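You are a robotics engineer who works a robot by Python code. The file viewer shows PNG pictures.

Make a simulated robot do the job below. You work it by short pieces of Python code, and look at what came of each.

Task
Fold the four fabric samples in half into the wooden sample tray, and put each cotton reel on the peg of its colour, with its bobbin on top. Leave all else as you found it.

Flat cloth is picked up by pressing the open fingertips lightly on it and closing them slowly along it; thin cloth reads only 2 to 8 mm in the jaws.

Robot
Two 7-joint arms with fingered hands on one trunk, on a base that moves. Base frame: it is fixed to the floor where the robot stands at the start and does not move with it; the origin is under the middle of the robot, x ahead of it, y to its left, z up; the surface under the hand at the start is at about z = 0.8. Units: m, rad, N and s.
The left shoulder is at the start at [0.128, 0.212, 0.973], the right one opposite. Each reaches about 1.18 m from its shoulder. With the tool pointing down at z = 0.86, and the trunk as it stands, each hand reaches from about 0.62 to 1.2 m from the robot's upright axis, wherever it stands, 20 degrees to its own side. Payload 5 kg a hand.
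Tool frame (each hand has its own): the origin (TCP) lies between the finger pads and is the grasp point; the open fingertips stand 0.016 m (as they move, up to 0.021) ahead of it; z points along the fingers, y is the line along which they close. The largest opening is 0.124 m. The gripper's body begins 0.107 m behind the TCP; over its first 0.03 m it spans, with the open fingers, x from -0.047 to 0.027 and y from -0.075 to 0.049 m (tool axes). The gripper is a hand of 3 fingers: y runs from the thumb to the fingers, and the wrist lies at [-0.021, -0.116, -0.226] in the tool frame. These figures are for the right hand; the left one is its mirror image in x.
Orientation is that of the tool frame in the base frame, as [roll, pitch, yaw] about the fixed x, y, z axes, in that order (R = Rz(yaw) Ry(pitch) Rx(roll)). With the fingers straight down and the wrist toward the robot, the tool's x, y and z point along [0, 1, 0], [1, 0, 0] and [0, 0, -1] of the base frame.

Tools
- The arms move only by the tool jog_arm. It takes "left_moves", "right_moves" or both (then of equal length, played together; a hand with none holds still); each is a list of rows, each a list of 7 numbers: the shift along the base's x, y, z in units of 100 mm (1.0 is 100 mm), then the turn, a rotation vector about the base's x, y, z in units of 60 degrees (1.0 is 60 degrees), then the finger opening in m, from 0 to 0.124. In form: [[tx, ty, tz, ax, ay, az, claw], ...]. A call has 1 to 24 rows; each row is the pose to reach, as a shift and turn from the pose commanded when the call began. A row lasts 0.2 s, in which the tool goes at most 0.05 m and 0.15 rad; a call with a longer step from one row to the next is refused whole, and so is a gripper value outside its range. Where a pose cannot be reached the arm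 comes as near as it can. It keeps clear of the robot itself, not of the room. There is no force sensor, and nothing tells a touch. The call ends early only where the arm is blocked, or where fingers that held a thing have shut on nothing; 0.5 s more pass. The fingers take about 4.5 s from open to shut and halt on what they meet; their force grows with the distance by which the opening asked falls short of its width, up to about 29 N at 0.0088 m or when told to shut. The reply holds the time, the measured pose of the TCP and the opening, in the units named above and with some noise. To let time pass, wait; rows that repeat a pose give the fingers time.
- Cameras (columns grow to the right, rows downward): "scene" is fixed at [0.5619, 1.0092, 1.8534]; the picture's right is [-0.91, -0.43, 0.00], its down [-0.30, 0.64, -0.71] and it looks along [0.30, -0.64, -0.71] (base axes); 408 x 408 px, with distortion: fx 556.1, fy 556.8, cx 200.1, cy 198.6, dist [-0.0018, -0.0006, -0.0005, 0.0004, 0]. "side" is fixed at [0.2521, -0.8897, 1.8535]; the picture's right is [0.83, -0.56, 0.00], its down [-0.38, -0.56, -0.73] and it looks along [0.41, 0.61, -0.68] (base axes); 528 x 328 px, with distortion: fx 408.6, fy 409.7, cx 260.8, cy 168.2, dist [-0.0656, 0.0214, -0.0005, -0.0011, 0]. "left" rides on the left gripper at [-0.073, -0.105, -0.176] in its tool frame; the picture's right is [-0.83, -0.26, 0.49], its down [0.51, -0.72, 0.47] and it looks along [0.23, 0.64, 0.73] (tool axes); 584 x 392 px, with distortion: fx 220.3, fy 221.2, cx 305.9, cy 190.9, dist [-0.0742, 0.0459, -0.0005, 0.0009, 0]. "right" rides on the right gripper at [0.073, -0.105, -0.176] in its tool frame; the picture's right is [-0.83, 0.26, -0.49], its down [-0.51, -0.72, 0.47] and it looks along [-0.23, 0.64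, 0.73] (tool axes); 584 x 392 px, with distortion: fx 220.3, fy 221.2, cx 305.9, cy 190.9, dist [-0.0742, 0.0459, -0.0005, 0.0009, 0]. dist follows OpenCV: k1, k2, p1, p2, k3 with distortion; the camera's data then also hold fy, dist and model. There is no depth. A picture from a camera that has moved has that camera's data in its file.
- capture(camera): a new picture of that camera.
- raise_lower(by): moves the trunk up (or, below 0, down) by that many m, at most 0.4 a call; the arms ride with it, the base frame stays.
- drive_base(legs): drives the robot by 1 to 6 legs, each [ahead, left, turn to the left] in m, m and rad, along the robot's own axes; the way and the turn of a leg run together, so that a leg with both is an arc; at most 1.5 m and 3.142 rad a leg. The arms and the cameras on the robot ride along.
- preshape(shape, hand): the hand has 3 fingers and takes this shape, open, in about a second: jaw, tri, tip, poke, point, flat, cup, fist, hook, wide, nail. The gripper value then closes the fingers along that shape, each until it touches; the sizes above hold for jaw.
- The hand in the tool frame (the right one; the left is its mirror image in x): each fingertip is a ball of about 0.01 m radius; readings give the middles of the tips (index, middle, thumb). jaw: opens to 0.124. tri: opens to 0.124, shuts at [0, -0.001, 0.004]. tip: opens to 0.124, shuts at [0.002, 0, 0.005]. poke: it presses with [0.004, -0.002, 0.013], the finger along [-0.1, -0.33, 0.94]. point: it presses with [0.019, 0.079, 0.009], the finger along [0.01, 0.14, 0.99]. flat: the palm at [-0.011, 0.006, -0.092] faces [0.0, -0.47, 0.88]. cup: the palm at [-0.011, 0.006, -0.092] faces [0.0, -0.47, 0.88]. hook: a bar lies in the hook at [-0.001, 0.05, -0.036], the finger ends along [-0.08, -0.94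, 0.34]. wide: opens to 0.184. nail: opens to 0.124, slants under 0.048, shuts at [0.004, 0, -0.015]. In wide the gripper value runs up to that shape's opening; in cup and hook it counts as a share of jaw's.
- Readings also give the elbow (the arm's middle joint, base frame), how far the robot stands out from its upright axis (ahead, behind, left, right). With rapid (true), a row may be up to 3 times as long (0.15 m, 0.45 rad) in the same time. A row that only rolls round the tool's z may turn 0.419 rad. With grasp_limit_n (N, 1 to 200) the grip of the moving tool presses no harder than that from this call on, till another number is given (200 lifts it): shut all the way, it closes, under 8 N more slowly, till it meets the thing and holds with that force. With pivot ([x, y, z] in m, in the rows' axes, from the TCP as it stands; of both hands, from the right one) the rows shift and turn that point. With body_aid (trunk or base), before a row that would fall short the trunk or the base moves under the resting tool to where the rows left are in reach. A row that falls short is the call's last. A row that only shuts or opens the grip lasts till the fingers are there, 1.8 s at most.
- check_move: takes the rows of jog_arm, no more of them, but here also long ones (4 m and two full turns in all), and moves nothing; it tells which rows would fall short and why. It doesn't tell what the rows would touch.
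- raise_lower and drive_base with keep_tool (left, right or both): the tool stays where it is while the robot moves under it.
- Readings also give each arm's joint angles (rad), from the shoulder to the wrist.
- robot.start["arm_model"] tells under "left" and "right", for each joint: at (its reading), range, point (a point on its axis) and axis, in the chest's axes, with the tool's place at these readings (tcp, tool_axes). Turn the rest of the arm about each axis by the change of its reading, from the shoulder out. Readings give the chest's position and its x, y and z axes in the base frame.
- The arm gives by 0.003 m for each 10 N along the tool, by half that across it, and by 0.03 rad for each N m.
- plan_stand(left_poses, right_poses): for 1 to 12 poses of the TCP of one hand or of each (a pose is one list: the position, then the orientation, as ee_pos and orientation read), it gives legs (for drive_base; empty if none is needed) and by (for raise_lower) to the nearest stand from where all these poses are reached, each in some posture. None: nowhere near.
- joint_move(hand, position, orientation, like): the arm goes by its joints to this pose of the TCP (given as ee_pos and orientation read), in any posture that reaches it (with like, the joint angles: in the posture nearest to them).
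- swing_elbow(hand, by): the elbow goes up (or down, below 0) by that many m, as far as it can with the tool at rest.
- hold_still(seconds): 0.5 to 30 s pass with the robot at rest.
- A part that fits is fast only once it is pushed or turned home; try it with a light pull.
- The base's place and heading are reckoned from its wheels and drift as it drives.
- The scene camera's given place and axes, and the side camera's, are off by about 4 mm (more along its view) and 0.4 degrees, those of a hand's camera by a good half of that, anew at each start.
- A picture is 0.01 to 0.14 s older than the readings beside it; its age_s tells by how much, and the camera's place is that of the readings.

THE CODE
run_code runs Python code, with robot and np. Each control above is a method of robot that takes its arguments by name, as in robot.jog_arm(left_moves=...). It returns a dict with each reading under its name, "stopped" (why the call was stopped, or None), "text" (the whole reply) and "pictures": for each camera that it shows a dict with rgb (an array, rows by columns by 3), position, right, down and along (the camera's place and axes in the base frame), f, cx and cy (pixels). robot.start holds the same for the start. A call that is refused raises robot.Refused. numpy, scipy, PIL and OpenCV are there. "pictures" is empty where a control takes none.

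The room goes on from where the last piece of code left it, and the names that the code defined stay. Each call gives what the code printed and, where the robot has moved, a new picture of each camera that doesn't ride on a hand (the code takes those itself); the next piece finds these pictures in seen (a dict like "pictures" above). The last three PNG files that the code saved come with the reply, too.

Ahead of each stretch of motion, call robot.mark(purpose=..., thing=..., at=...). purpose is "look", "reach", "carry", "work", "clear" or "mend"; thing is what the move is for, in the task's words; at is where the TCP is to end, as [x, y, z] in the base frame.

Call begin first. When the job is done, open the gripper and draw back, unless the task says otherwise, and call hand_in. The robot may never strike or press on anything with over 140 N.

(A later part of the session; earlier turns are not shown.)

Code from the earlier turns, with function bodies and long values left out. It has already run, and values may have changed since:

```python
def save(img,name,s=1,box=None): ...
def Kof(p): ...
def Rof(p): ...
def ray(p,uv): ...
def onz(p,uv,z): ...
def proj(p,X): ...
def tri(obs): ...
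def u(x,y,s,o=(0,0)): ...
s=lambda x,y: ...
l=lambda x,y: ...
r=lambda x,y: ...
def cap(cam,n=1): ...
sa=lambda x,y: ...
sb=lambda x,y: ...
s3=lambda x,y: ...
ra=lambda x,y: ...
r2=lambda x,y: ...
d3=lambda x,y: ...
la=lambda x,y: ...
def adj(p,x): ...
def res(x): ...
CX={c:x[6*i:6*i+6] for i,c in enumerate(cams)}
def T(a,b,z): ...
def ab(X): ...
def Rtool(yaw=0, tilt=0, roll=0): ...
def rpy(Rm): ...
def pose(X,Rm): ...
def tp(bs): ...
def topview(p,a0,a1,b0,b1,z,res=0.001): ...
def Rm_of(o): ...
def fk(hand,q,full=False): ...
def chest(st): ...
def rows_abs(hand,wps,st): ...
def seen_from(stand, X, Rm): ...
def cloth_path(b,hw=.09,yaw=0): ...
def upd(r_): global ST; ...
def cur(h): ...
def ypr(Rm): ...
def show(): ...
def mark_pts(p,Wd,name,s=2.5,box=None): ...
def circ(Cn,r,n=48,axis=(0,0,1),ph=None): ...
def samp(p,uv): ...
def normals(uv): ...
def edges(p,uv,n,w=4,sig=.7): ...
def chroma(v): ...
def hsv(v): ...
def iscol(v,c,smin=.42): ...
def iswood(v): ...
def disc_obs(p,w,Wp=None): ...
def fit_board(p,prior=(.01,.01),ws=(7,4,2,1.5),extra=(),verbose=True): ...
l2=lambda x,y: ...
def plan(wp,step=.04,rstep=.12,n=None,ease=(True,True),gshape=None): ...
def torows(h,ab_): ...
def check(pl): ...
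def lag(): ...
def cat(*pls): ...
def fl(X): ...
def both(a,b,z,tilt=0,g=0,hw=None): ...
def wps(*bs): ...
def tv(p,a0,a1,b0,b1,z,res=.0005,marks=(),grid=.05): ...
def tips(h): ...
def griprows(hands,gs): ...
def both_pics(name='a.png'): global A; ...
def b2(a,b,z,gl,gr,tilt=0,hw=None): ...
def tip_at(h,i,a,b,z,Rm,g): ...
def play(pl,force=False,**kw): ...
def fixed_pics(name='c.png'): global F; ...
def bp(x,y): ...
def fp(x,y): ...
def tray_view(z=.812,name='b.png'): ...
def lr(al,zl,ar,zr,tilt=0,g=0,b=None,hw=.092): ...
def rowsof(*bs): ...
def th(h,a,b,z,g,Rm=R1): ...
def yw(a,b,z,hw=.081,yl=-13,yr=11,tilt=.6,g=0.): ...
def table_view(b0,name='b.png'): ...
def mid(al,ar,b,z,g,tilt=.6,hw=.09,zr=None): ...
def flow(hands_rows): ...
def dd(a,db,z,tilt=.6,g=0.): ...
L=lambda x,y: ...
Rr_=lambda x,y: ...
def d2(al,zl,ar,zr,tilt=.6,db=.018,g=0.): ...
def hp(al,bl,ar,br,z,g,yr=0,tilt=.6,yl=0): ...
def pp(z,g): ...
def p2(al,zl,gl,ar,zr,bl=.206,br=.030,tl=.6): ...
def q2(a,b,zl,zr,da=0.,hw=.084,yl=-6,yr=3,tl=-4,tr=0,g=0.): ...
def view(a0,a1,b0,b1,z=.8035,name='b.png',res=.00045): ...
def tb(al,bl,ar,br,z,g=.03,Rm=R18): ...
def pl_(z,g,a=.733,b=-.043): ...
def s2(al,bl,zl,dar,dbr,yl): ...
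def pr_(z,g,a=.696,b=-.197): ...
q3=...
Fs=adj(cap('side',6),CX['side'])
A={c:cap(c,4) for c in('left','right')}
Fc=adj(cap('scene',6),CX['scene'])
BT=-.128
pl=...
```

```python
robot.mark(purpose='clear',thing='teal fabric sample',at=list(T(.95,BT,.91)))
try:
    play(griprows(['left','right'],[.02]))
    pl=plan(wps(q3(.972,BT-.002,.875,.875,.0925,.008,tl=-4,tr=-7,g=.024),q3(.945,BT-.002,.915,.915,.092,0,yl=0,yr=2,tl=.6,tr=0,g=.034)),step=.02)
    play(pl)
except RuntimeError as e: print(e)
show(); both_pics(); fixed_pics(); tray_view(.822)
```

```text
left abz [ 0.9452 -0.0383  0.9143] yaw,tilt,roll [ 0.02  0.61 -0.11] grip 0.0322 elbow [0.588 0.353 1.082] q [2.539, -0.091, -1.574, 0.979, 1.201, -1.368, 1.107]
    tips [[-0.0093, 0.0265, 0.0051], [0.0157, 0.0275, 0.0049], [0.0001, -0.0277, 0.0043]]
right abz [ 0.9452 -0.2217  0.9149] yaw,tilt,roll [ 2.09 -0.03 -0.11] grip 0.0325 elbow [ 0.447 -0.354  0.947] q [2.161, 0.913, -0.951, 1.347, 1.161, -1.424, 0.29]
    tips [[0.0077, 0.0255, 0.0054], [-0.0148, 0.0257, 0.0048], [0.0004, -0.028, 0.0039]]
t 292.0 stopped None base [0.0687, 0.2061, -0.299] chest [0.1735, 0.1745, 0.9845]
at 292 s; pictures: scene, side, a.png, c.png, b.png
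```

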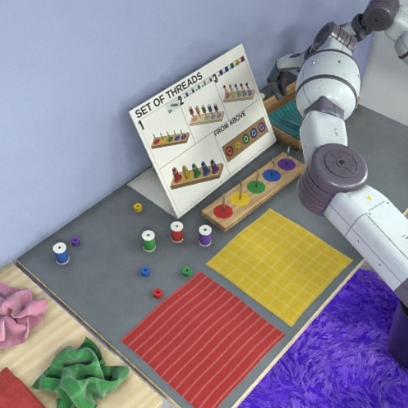

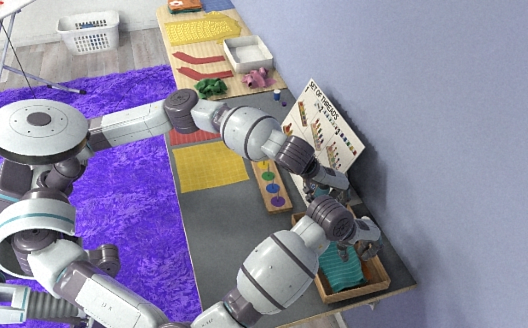

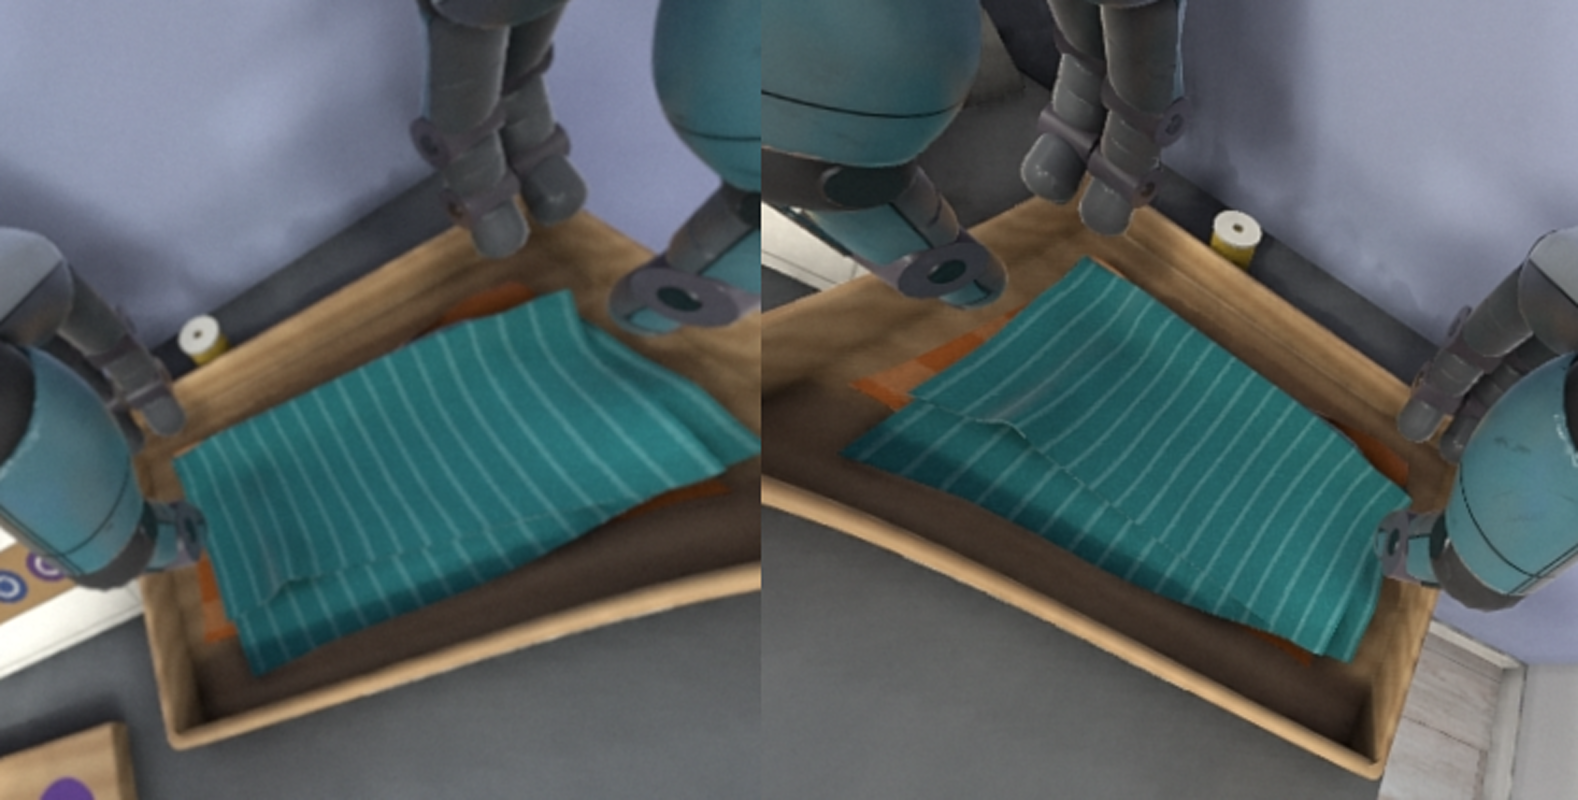

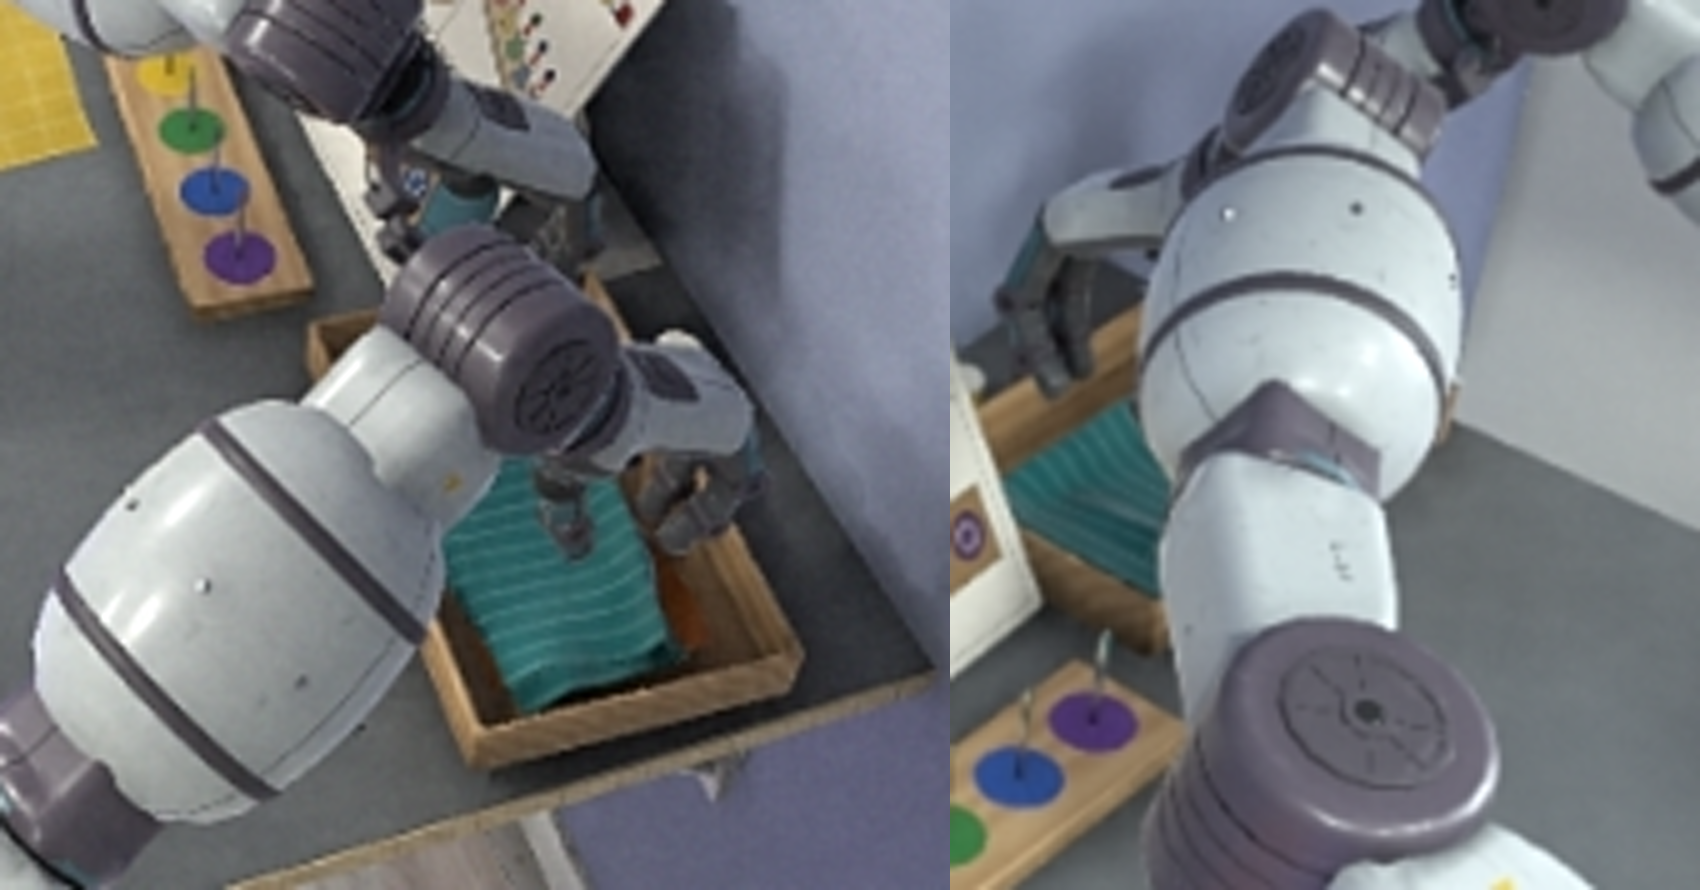

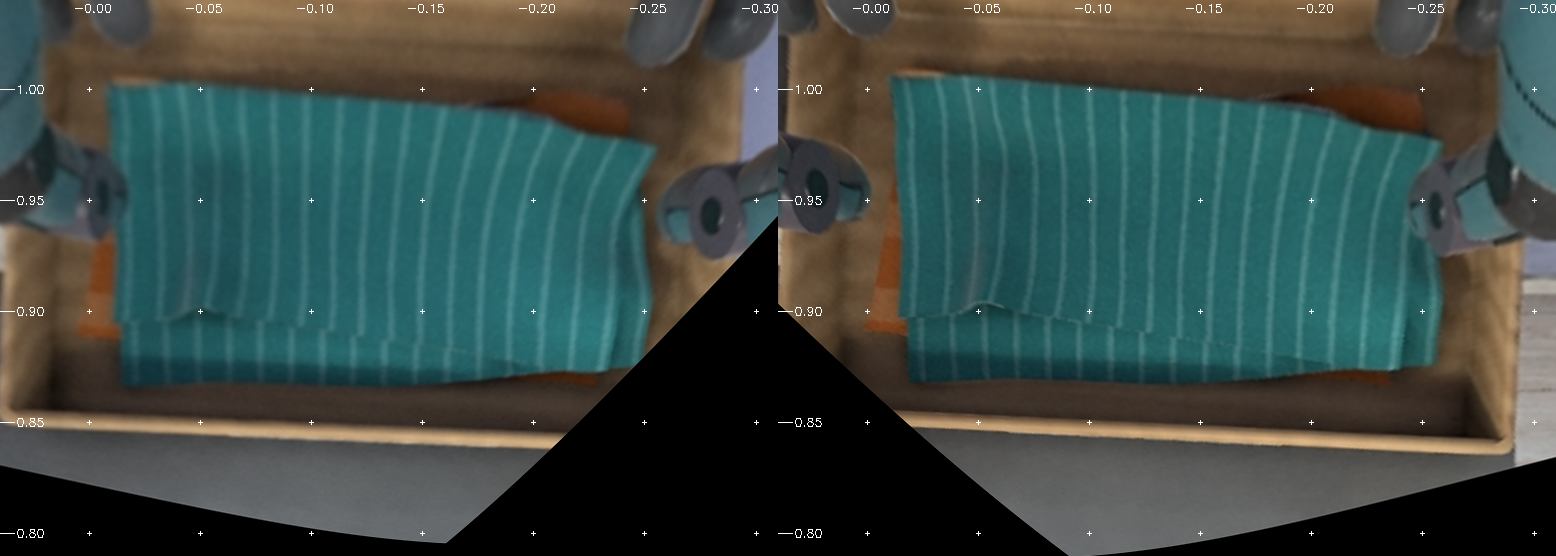

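```python
robot.mark(purpose='mend',thing='wooden sample tray',at=list(T(.808,BT,.838)))
def hk(al,ar,z): return mid(al,ar,-.13,z,.034,.6,.091)
pl=plan(wps(hk(.875,.87,.89),hk(.848,.841,.858),hk(.844,.836,.839)),step=.025)
pl2=[hk(.844-.036*s,.836-.028*s,.838) for s in (.15,.35,.55,.72,.87,.96,1)]
pl={h:pl[h]+[p[h] for p in pl2] for h in pl}
print(len(pl['left']),check(pl))
try: play(pl)
except RuntimeError as e: print(e)
print(lag()); show(); both_pics(); fixed_pics()
```

```text
15 every row is in reach
{'left': array([ 0.6, -0.8, -1. ]), 'right': array([ 0.2, -0.5, -0.6])}
left abz [ 0.8086 -0.0398  0.837 ] yaw,tilt,roll [0.02 0.61 0.  ] grip 0.0336 elbow [0.597 0.415 1.073] q [2.525, 0.04, -1.642, 1.494, 1.141, -1.456, 1.492]
    tips [[-0.0093, 0.0265, 0.0051], [0.0157, 0.0275, 0.0049], [0.0001, -0.0277, 0.0043]]
right abz [ 0.8082 -0.2215  0.8374] yaw,tilt,roll [-0.21  0.61 -0.11] grip 0.0343 elbow [ 0.314 -0.434  0.925] q [1.951, 1.229, -0.937, 1.827, 1.189, -1.326, 0.548]
    tips [[0.0077, 0.0255, 0.0054], [-0.0147, 0.0271, 0.0048], [0.0004, -0.028, 0.0039]]
t 295.6 stopped None base [0.0687, 0.2061, -0.299] chest [0.1737, 0.1743, 0.9829]
at 296 s; pictures: scene, side, a.png, c.png
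```

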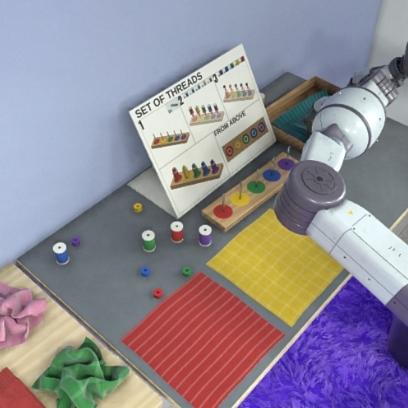

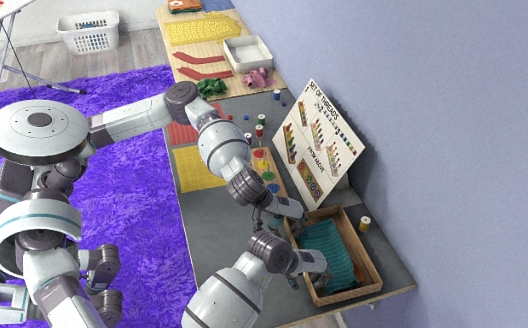

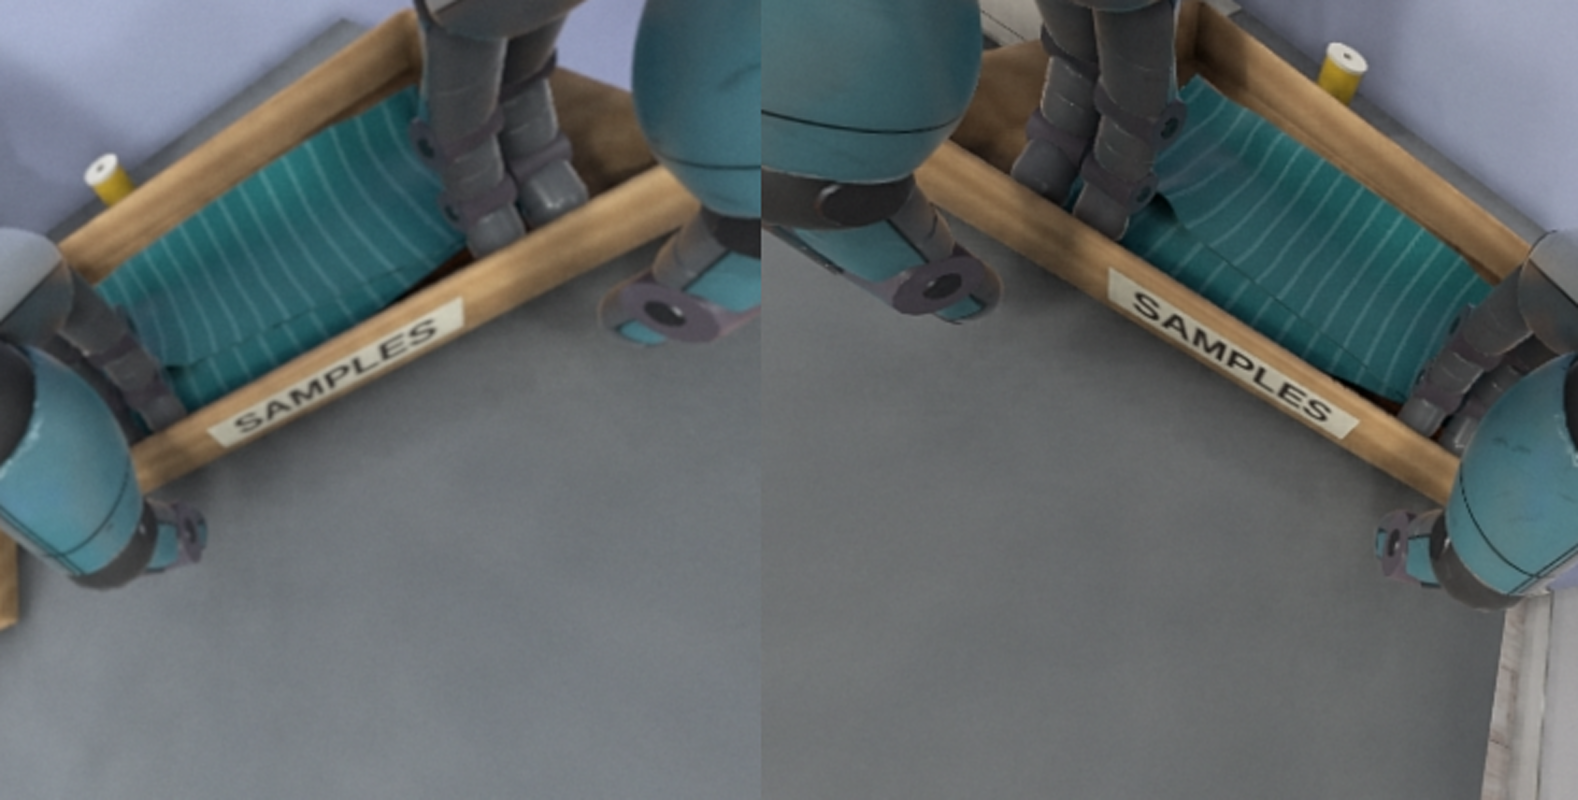

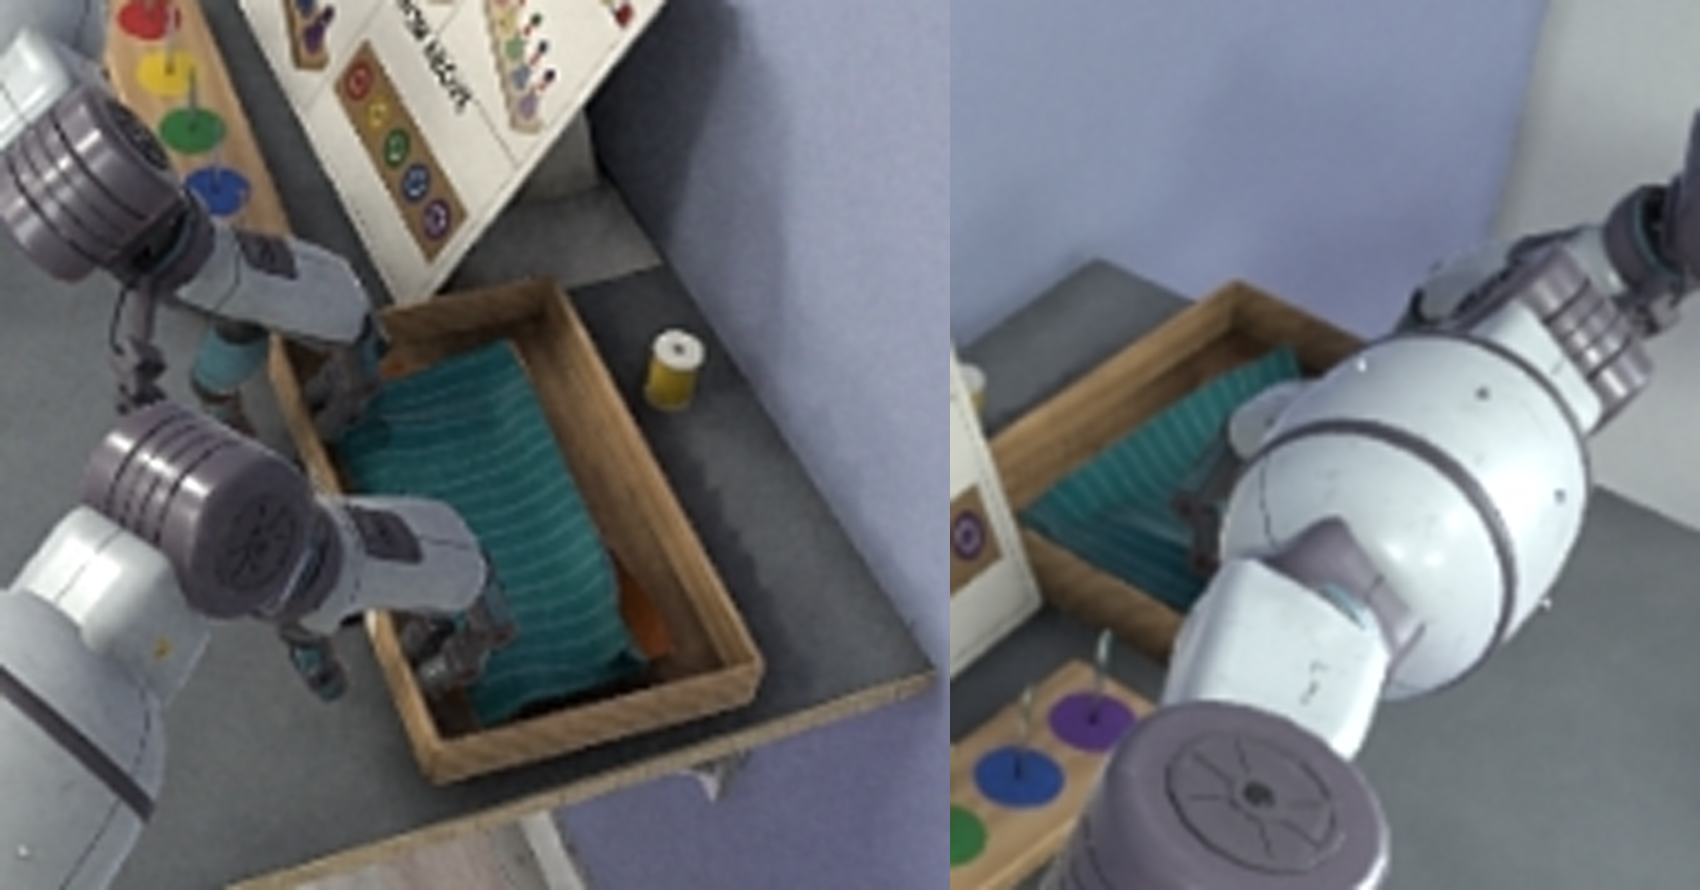

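```python
B0=.390
robot.mark(purpose='reach',thing='yellow fabric sample',at=list(T(.652,B0,.8137)))
pl=plan(wps(mid(.811,.811,-.13,.86,.034,.6,.091),mid(.775,.775,-.10,.895,.04,.6,.091),mid(.69,.69,.10,.90,.05,.6,.092),mid(.656,.656,B0-.03,.875,.05,.6,.093),mid(.652,.652,B0,.835,.05,.6,.093)),step=.042)
print(len(pl['left']),check(pl))
try: play(pl)
except RuntimeError as e: print(e)
print(lag()); show(); both_pics(); table_view(B0)
```

```text
17 every row is in reach
{'left': array([-0. , -0.4, -0.5]), 'right': array([-0.3,  0.2, -0.3])}
left abz [0.652  0.4826 0.8345] yaw,tilt,roll [ 0.02  0.61 -0.11] grip 0.0486 elbow [0.298 0.876 1.012] q [2.546, 1.271, -1.606, 2.353, 1.176, -1.354, 1.126]
    tips [[-0.0092, 0.0357, 0.0048], [0.0163, 0.0345, 0.005], [0.0006, -0.035, 0.0039]]
right abz [0.6517 0.2972 0.8347] yaw,tilt,roll [-0.09  0.61  0.11] grip 0.0497 elbow [ 0.575 -0.164  1.025] q [2.414, 0.442, -1.47, 2.171, 1.084, -1.728, 1.672]
    tips [[0.0094, 0.0347, 0.0046], [-0.0158, 0.0348, 0.0046], [-0.0003, -0.0361, 0.0043]]
t 299.4 stopped None base [0.0687, 0.2061, -0.299] chest [0.1733, 0.1747, 0.9846]
at 299 s; pictures: scene, side, a.png, b.png
```

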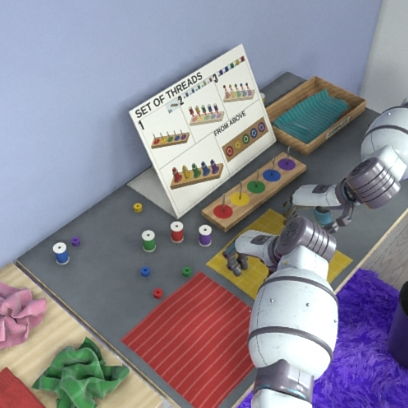

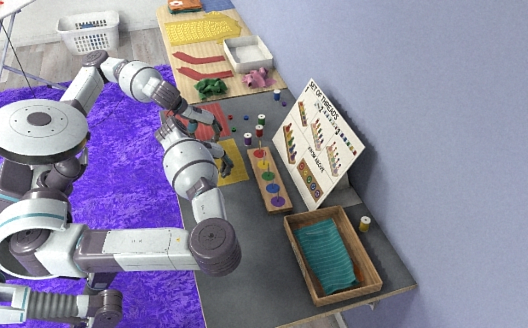

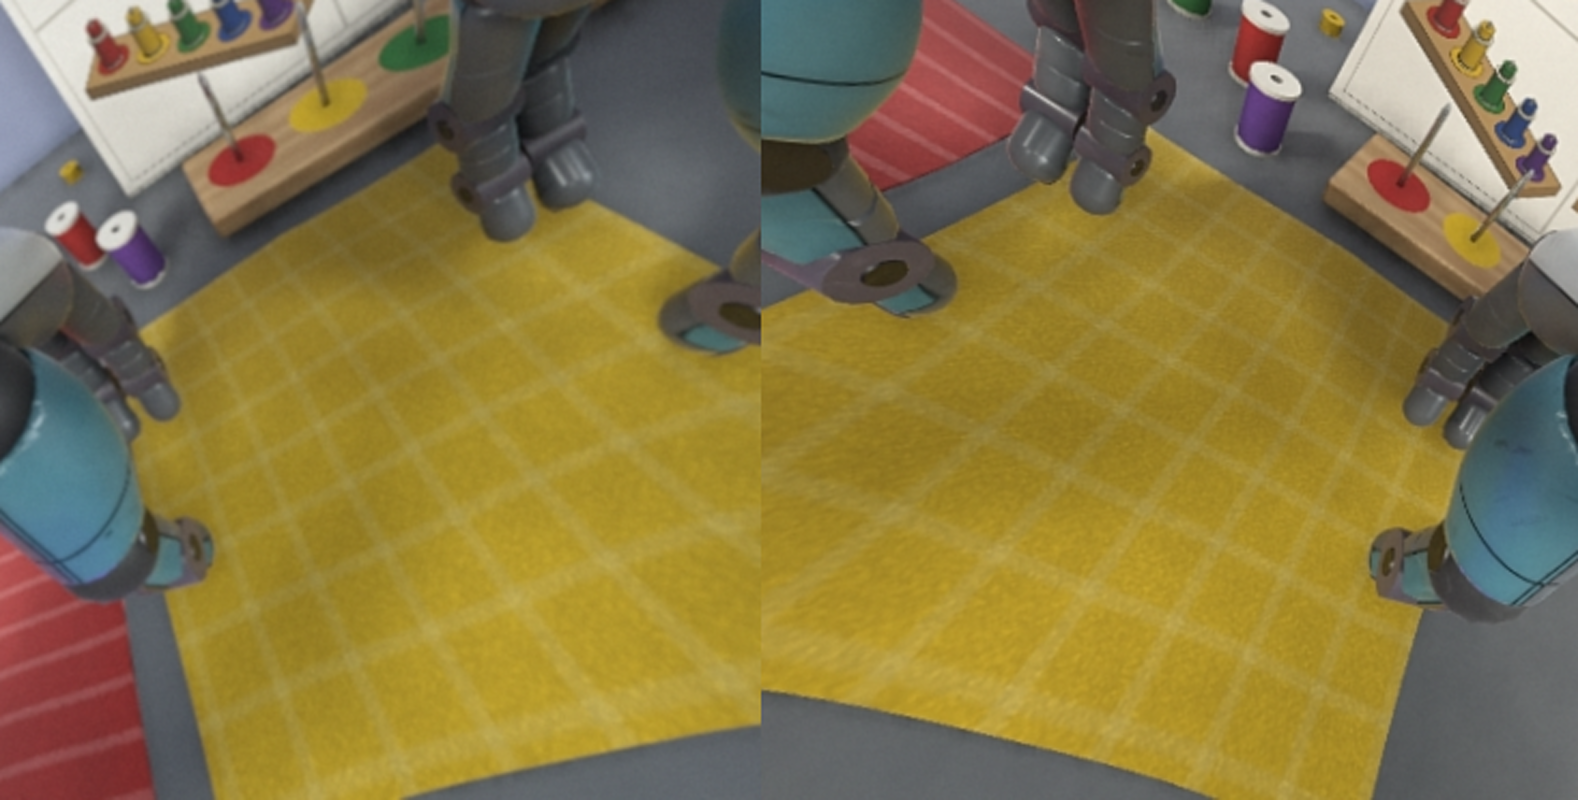

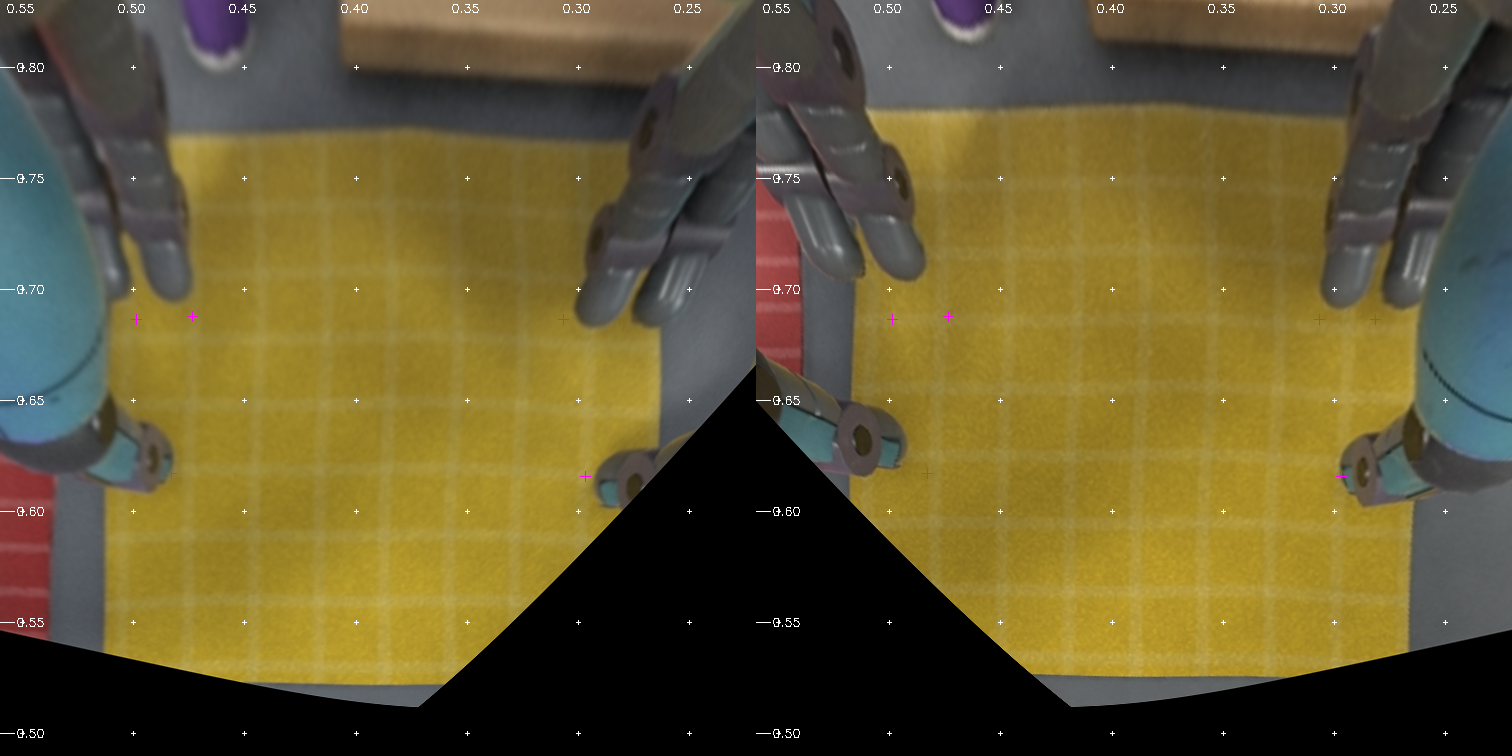

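```python
def py(z,g,a=.650): return mid(a,a,B0-.001,z,g,.6,.093)
try:
    play(rowsof(*[py(z,.05) for z in (.826,.819,.8155,.8137,.8137)]))
    print(lag()); show()
    play(griprows(['left','right'],[.024]))
except RuntimeError as e: print(e)
print(lag()); show(); both_pics(); table_view(B0)
```

```text
{'left': array([-0.1, -1. ,  2.1]), 'right': array([-0.3,  0.1,  2.4])}
left abz [0.6499 0.481  0.8158] yaw,tilt,roll [-0.03  0.44 -0.11] grip 0.0493 elbow [0.298 0.877 1.006] q [2.512, 1.272, -1.616, 2.363, 1.138, -1.339, 1.141]
    tips [[-0.0092, 0.0357, 0.0048], [0.0163, 0.0345, 0.005], [0.0005, -0.0347, 0.0033]]
right abz [0.6497 0.2961 0.8161] yaw,tilt,roll [0.02 0.66 0.17] grip 0.05 elbow [ 0.576 -0.165  1.012] q [2.386, 0.443, -1.487, 2.185, 1.049, -1.721, 1.682]
    tips [[0.0094, 0.0347, 0.0046], [-0.0158, 0.0348, 0.0046], [-0.0003, -0.0352, 0.0028]]
t 300.7 stopped None base [0.0687, 0.2061, -0.299] chest [0.1724, 0.1745, 0.9845]
{'left': array([ 0.2, -1. ,  0.3]), 'right': array([-0.2, -0. ,  0.7])}
left abz [0.6502 0.481  0.814 ] yaw,tilt,roll [ 0.02  0.72 -0.17] grip 0.0143 elbow [0.297 0.877 1.005] q [2.508, 1.276, -1.618, 2.367, 1.131, -1.333, 1.145]
    tips [[-0.0073, 0.0092, 0.0025], [0.0144, 0.0145, 0.0036], [-0.0006, -0.0124, 0.0009]]
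right abz [0.6498 0.296  0.8144] yaw,tilt,roll [-0.09  0.72  0.17] grip 0.0129 elbow [ 0.576 -0.166  1.011] q [2.384, 0.445, -1.489, 2.187, 1.045, -1.721, 1.686]
    tips [[0.008, 0.0096, 0.0033], [-0.0152, 0.0144, 0.0027], [-0.0006, -0.0103, 0.0012]]
t 302.4 stopped None base [0.0687, 0.206, -0.299] chest [0.1733, 0.1744, 0.9846]
at 303 s; pictures: scene, side, a.png, b.png
```

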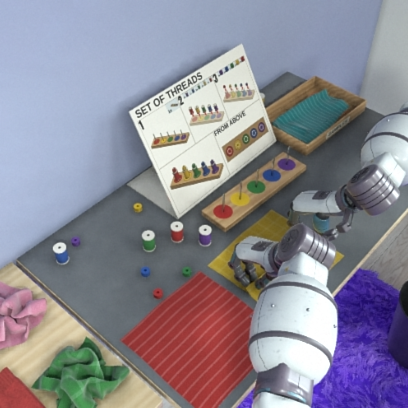

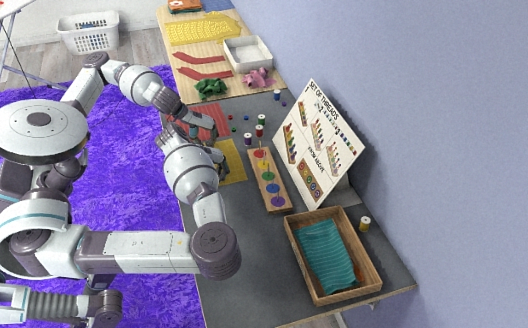

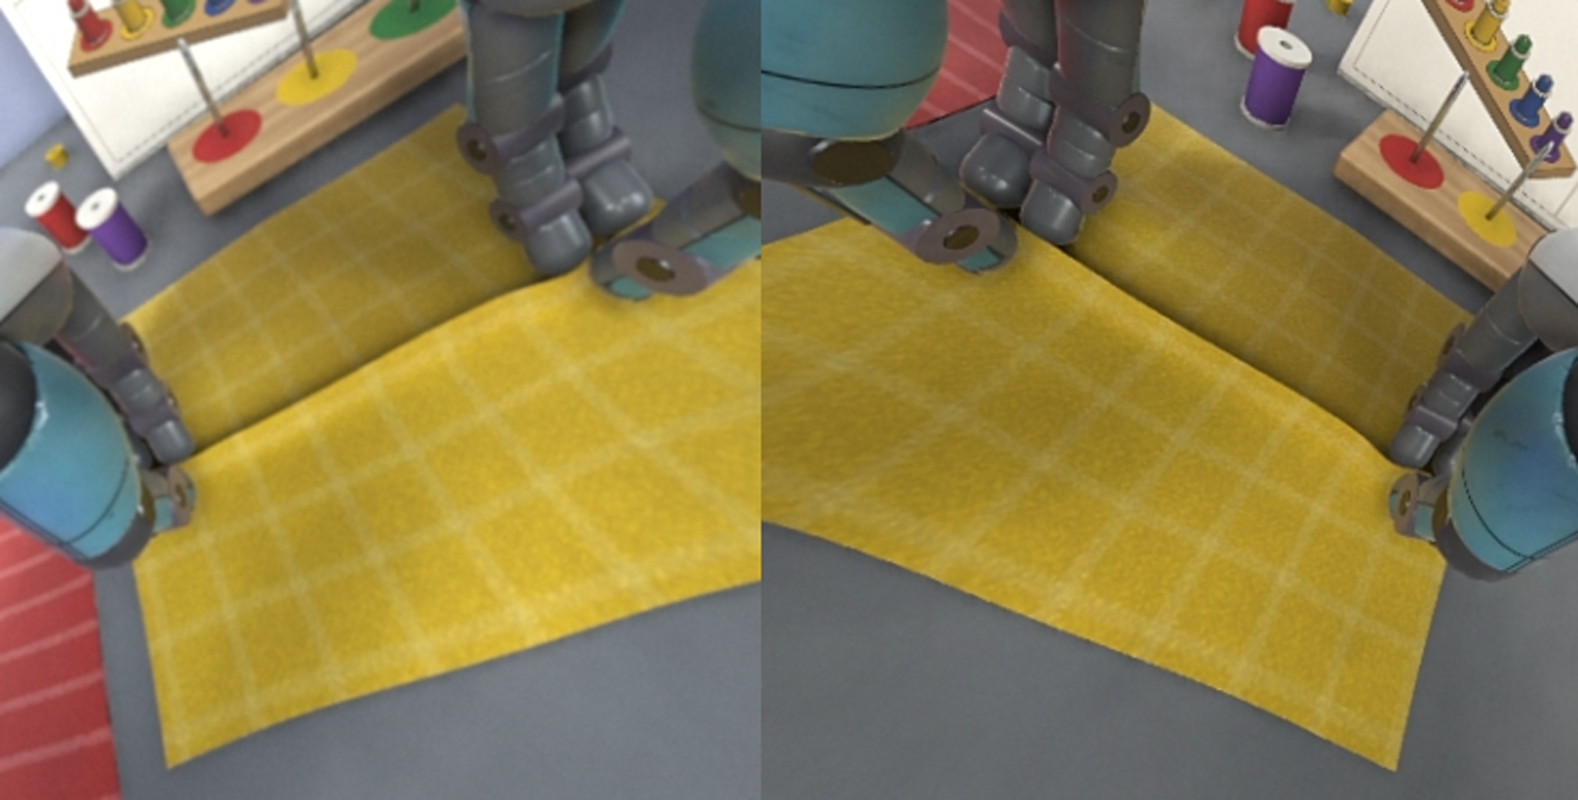

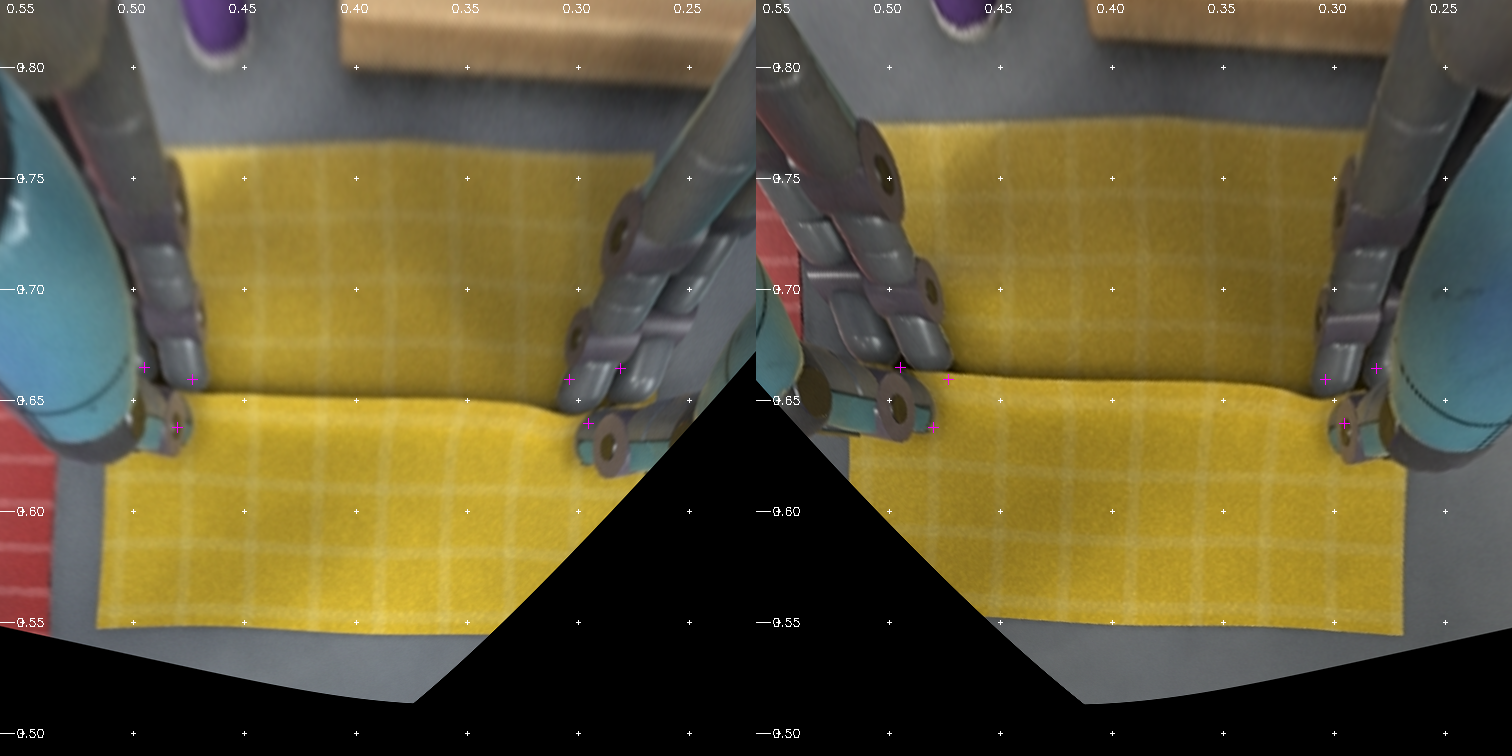

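```python
def py2(z,g,a,tilt=.3): return mid(a,a-.002,B0-.001,z,g,tilt,.093)
try:
    play(rowsof(py2(.818,.03,.651),py2(.8205,.03,.652),py2(.8215,.03,.654),py2(.822,.03,.656),py2(.8215,.03,.658),py2(.819,.03,.659),py2(.816,.03,.659),py2(.8137,.03,.659),py2(.8137,.03,.659)))
    print(lag()); show(); both_pics('d.png'); table_view(B0,'e.png')
except RuntimeError as e: print(e)
```

```text
{'left': array([-0. , -0.7,  2.5]), 'right': array([-0.8, -0.4,  2.4])}
left abz [0.659  0.4813 0.8162] yaw,tilt,roll [ 0.02  0.49 -0.11] grip 0.0287 elbow [0.303 0.875 1.005] q [2.501, 1.262, -1.607, 2.342, 1.136, -1.335, 1.133]
    tips [[-0.007, 0.0249, 0.0045], [0.0168, 0.0246, 0.0047], [0.0004, -0.0242, 0.0039]]
right abz [0.6562 0.2956 0.8161] yaw,tilt,roll [-0.09  0.49 -0.11] grip 0.0308 elbow [ 0.576 -0.166  1.012] q [2.389, 0.445, -1.491, 2.168, 1.051, -1.712, 1.669]
    tips [[0.0082, 0.0243, 0.0053], [-0.0151, 0.0249, 0.0056], [-0.0011, -0.0256, 0.0021]]
t 305.2 stopped None base [0.0687, 0.2061, -0.299] chest [0.1728, 0.1744, 0.9844]
at 305 s; pictures: scene, side, d.png, e.png
```

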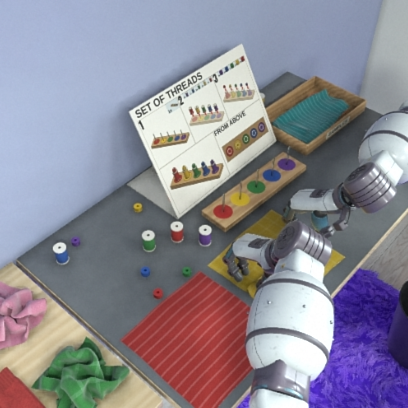

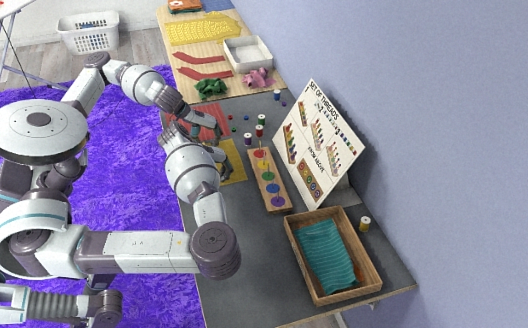

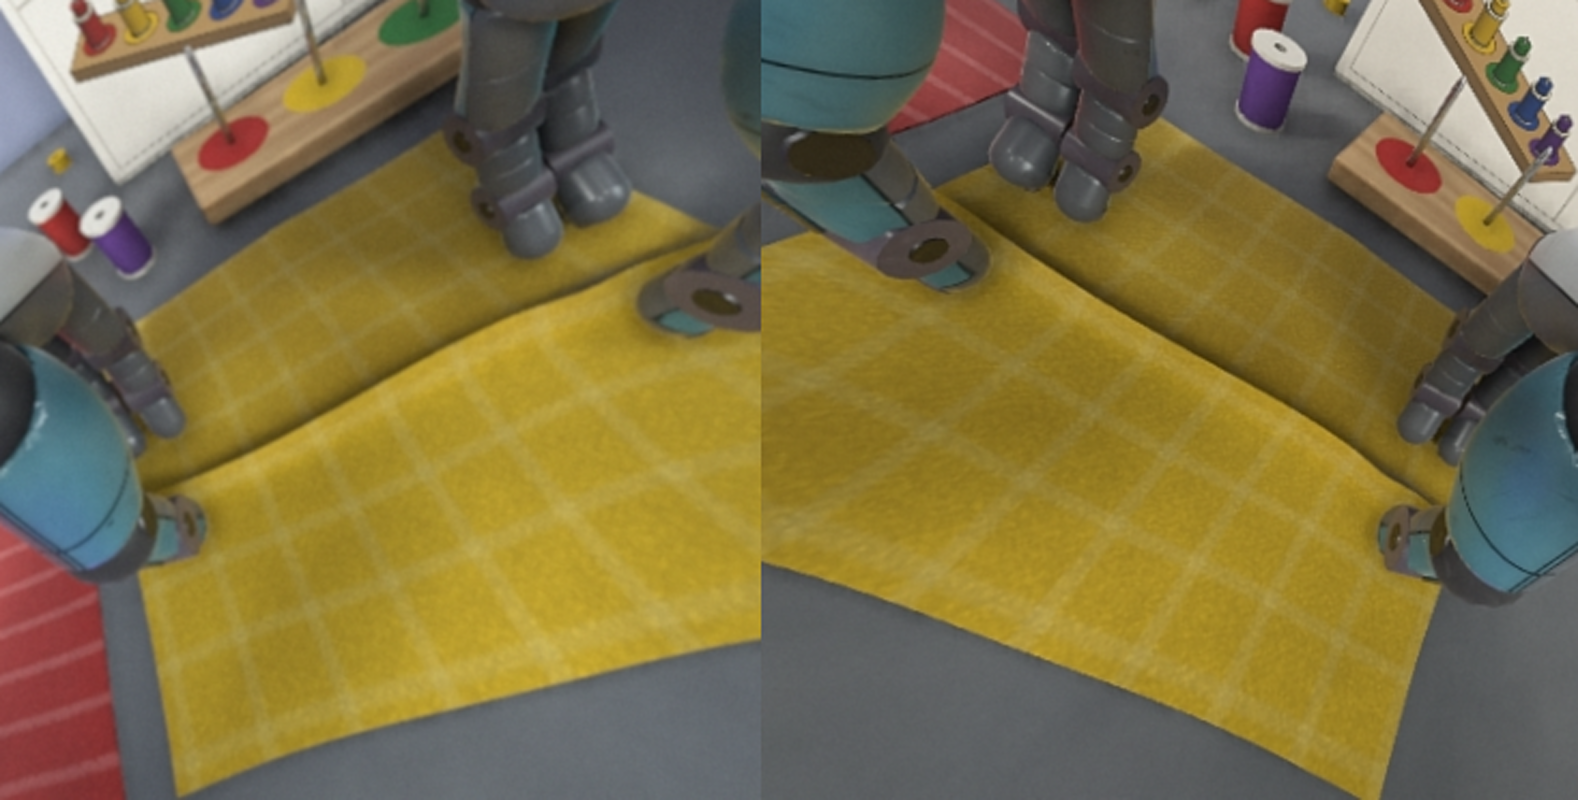

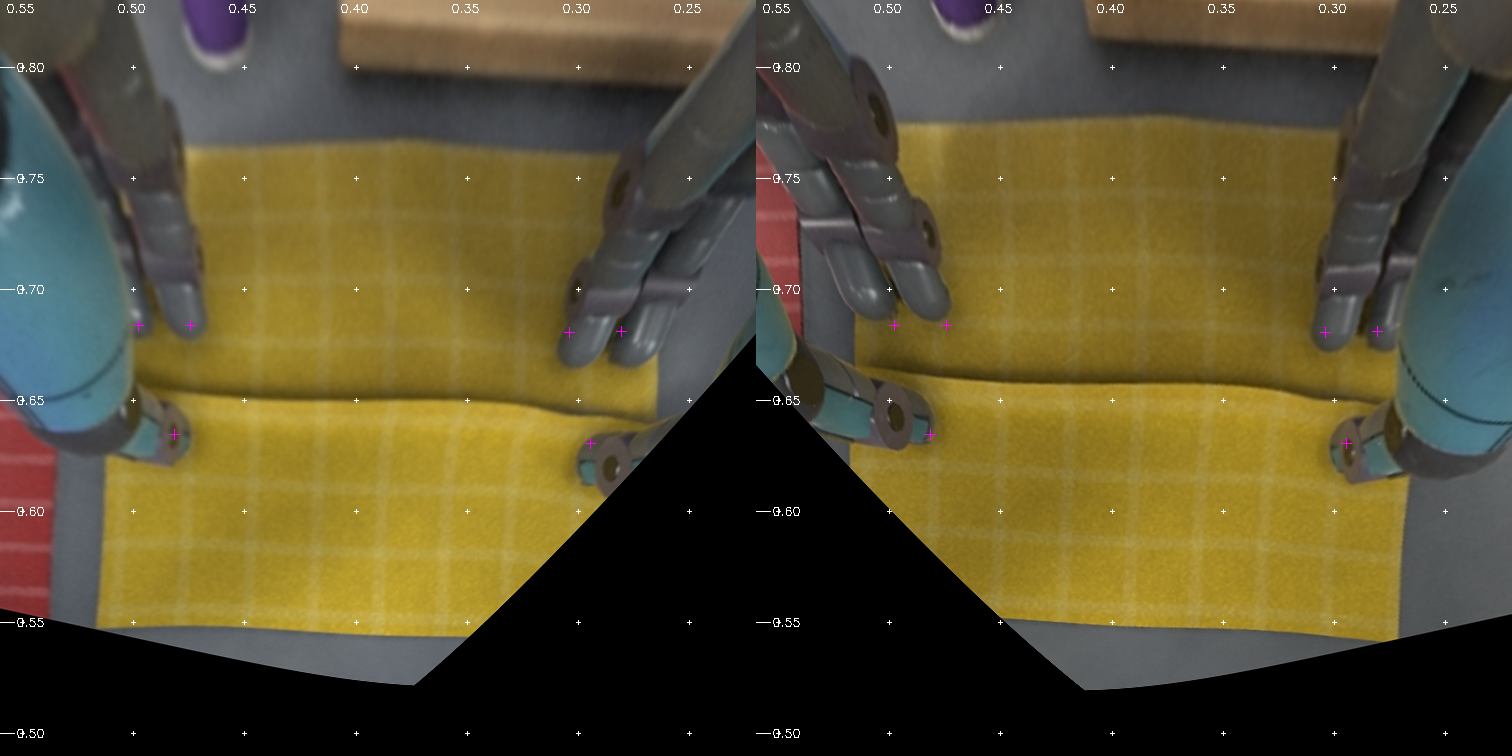

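```python
try:
    play(griprows(['left','right'],[.014]))
except RuntimeError as e: print(e)
print(lag()); show(); both_pics(); table_view(B0)
```

```text
{'left': array([-0.8, -0.4,  0.2]), 'right': array([-0.5,  0.1,  1.2])}
left abz [0.6582 0.4816 0.8139] yaw,tilt,roll [ 0.02  0.49 -0.11] grip 0.0119 elbow [0.303 0.875 1.004] q [2.499, 1.262, -1.609, 2.344, 1.133, -1.333, 1.136]
    tips [[-0.0086, 0.0093, 0.0032], [0.0152, 0.0117, 0.0033], [-0.0007, -0.0054, 0.0005]]
right abz [0.6565 0.2961 0.8149] yaw,tilt,roll [ 0.02  0.44 -0.11] grip 0.0112 elbow [ 0.576 -0.166  1.012] q [2.388, 0.445, -1.492, 2.168, 1.049, -1.712, 1.669]
    tips [[0.0082, 0.0112, 0.0041], [-0.0151, 0.0112, 0.0021], [0.001, -0.0064, 0.001]]
t 306.5 stopped None base [0.0687, 0.2061, -0.299] chest [0.1731, 0.1747, 0.9844]
at 307 s; pictures: scene, side, a.png, b.png
```

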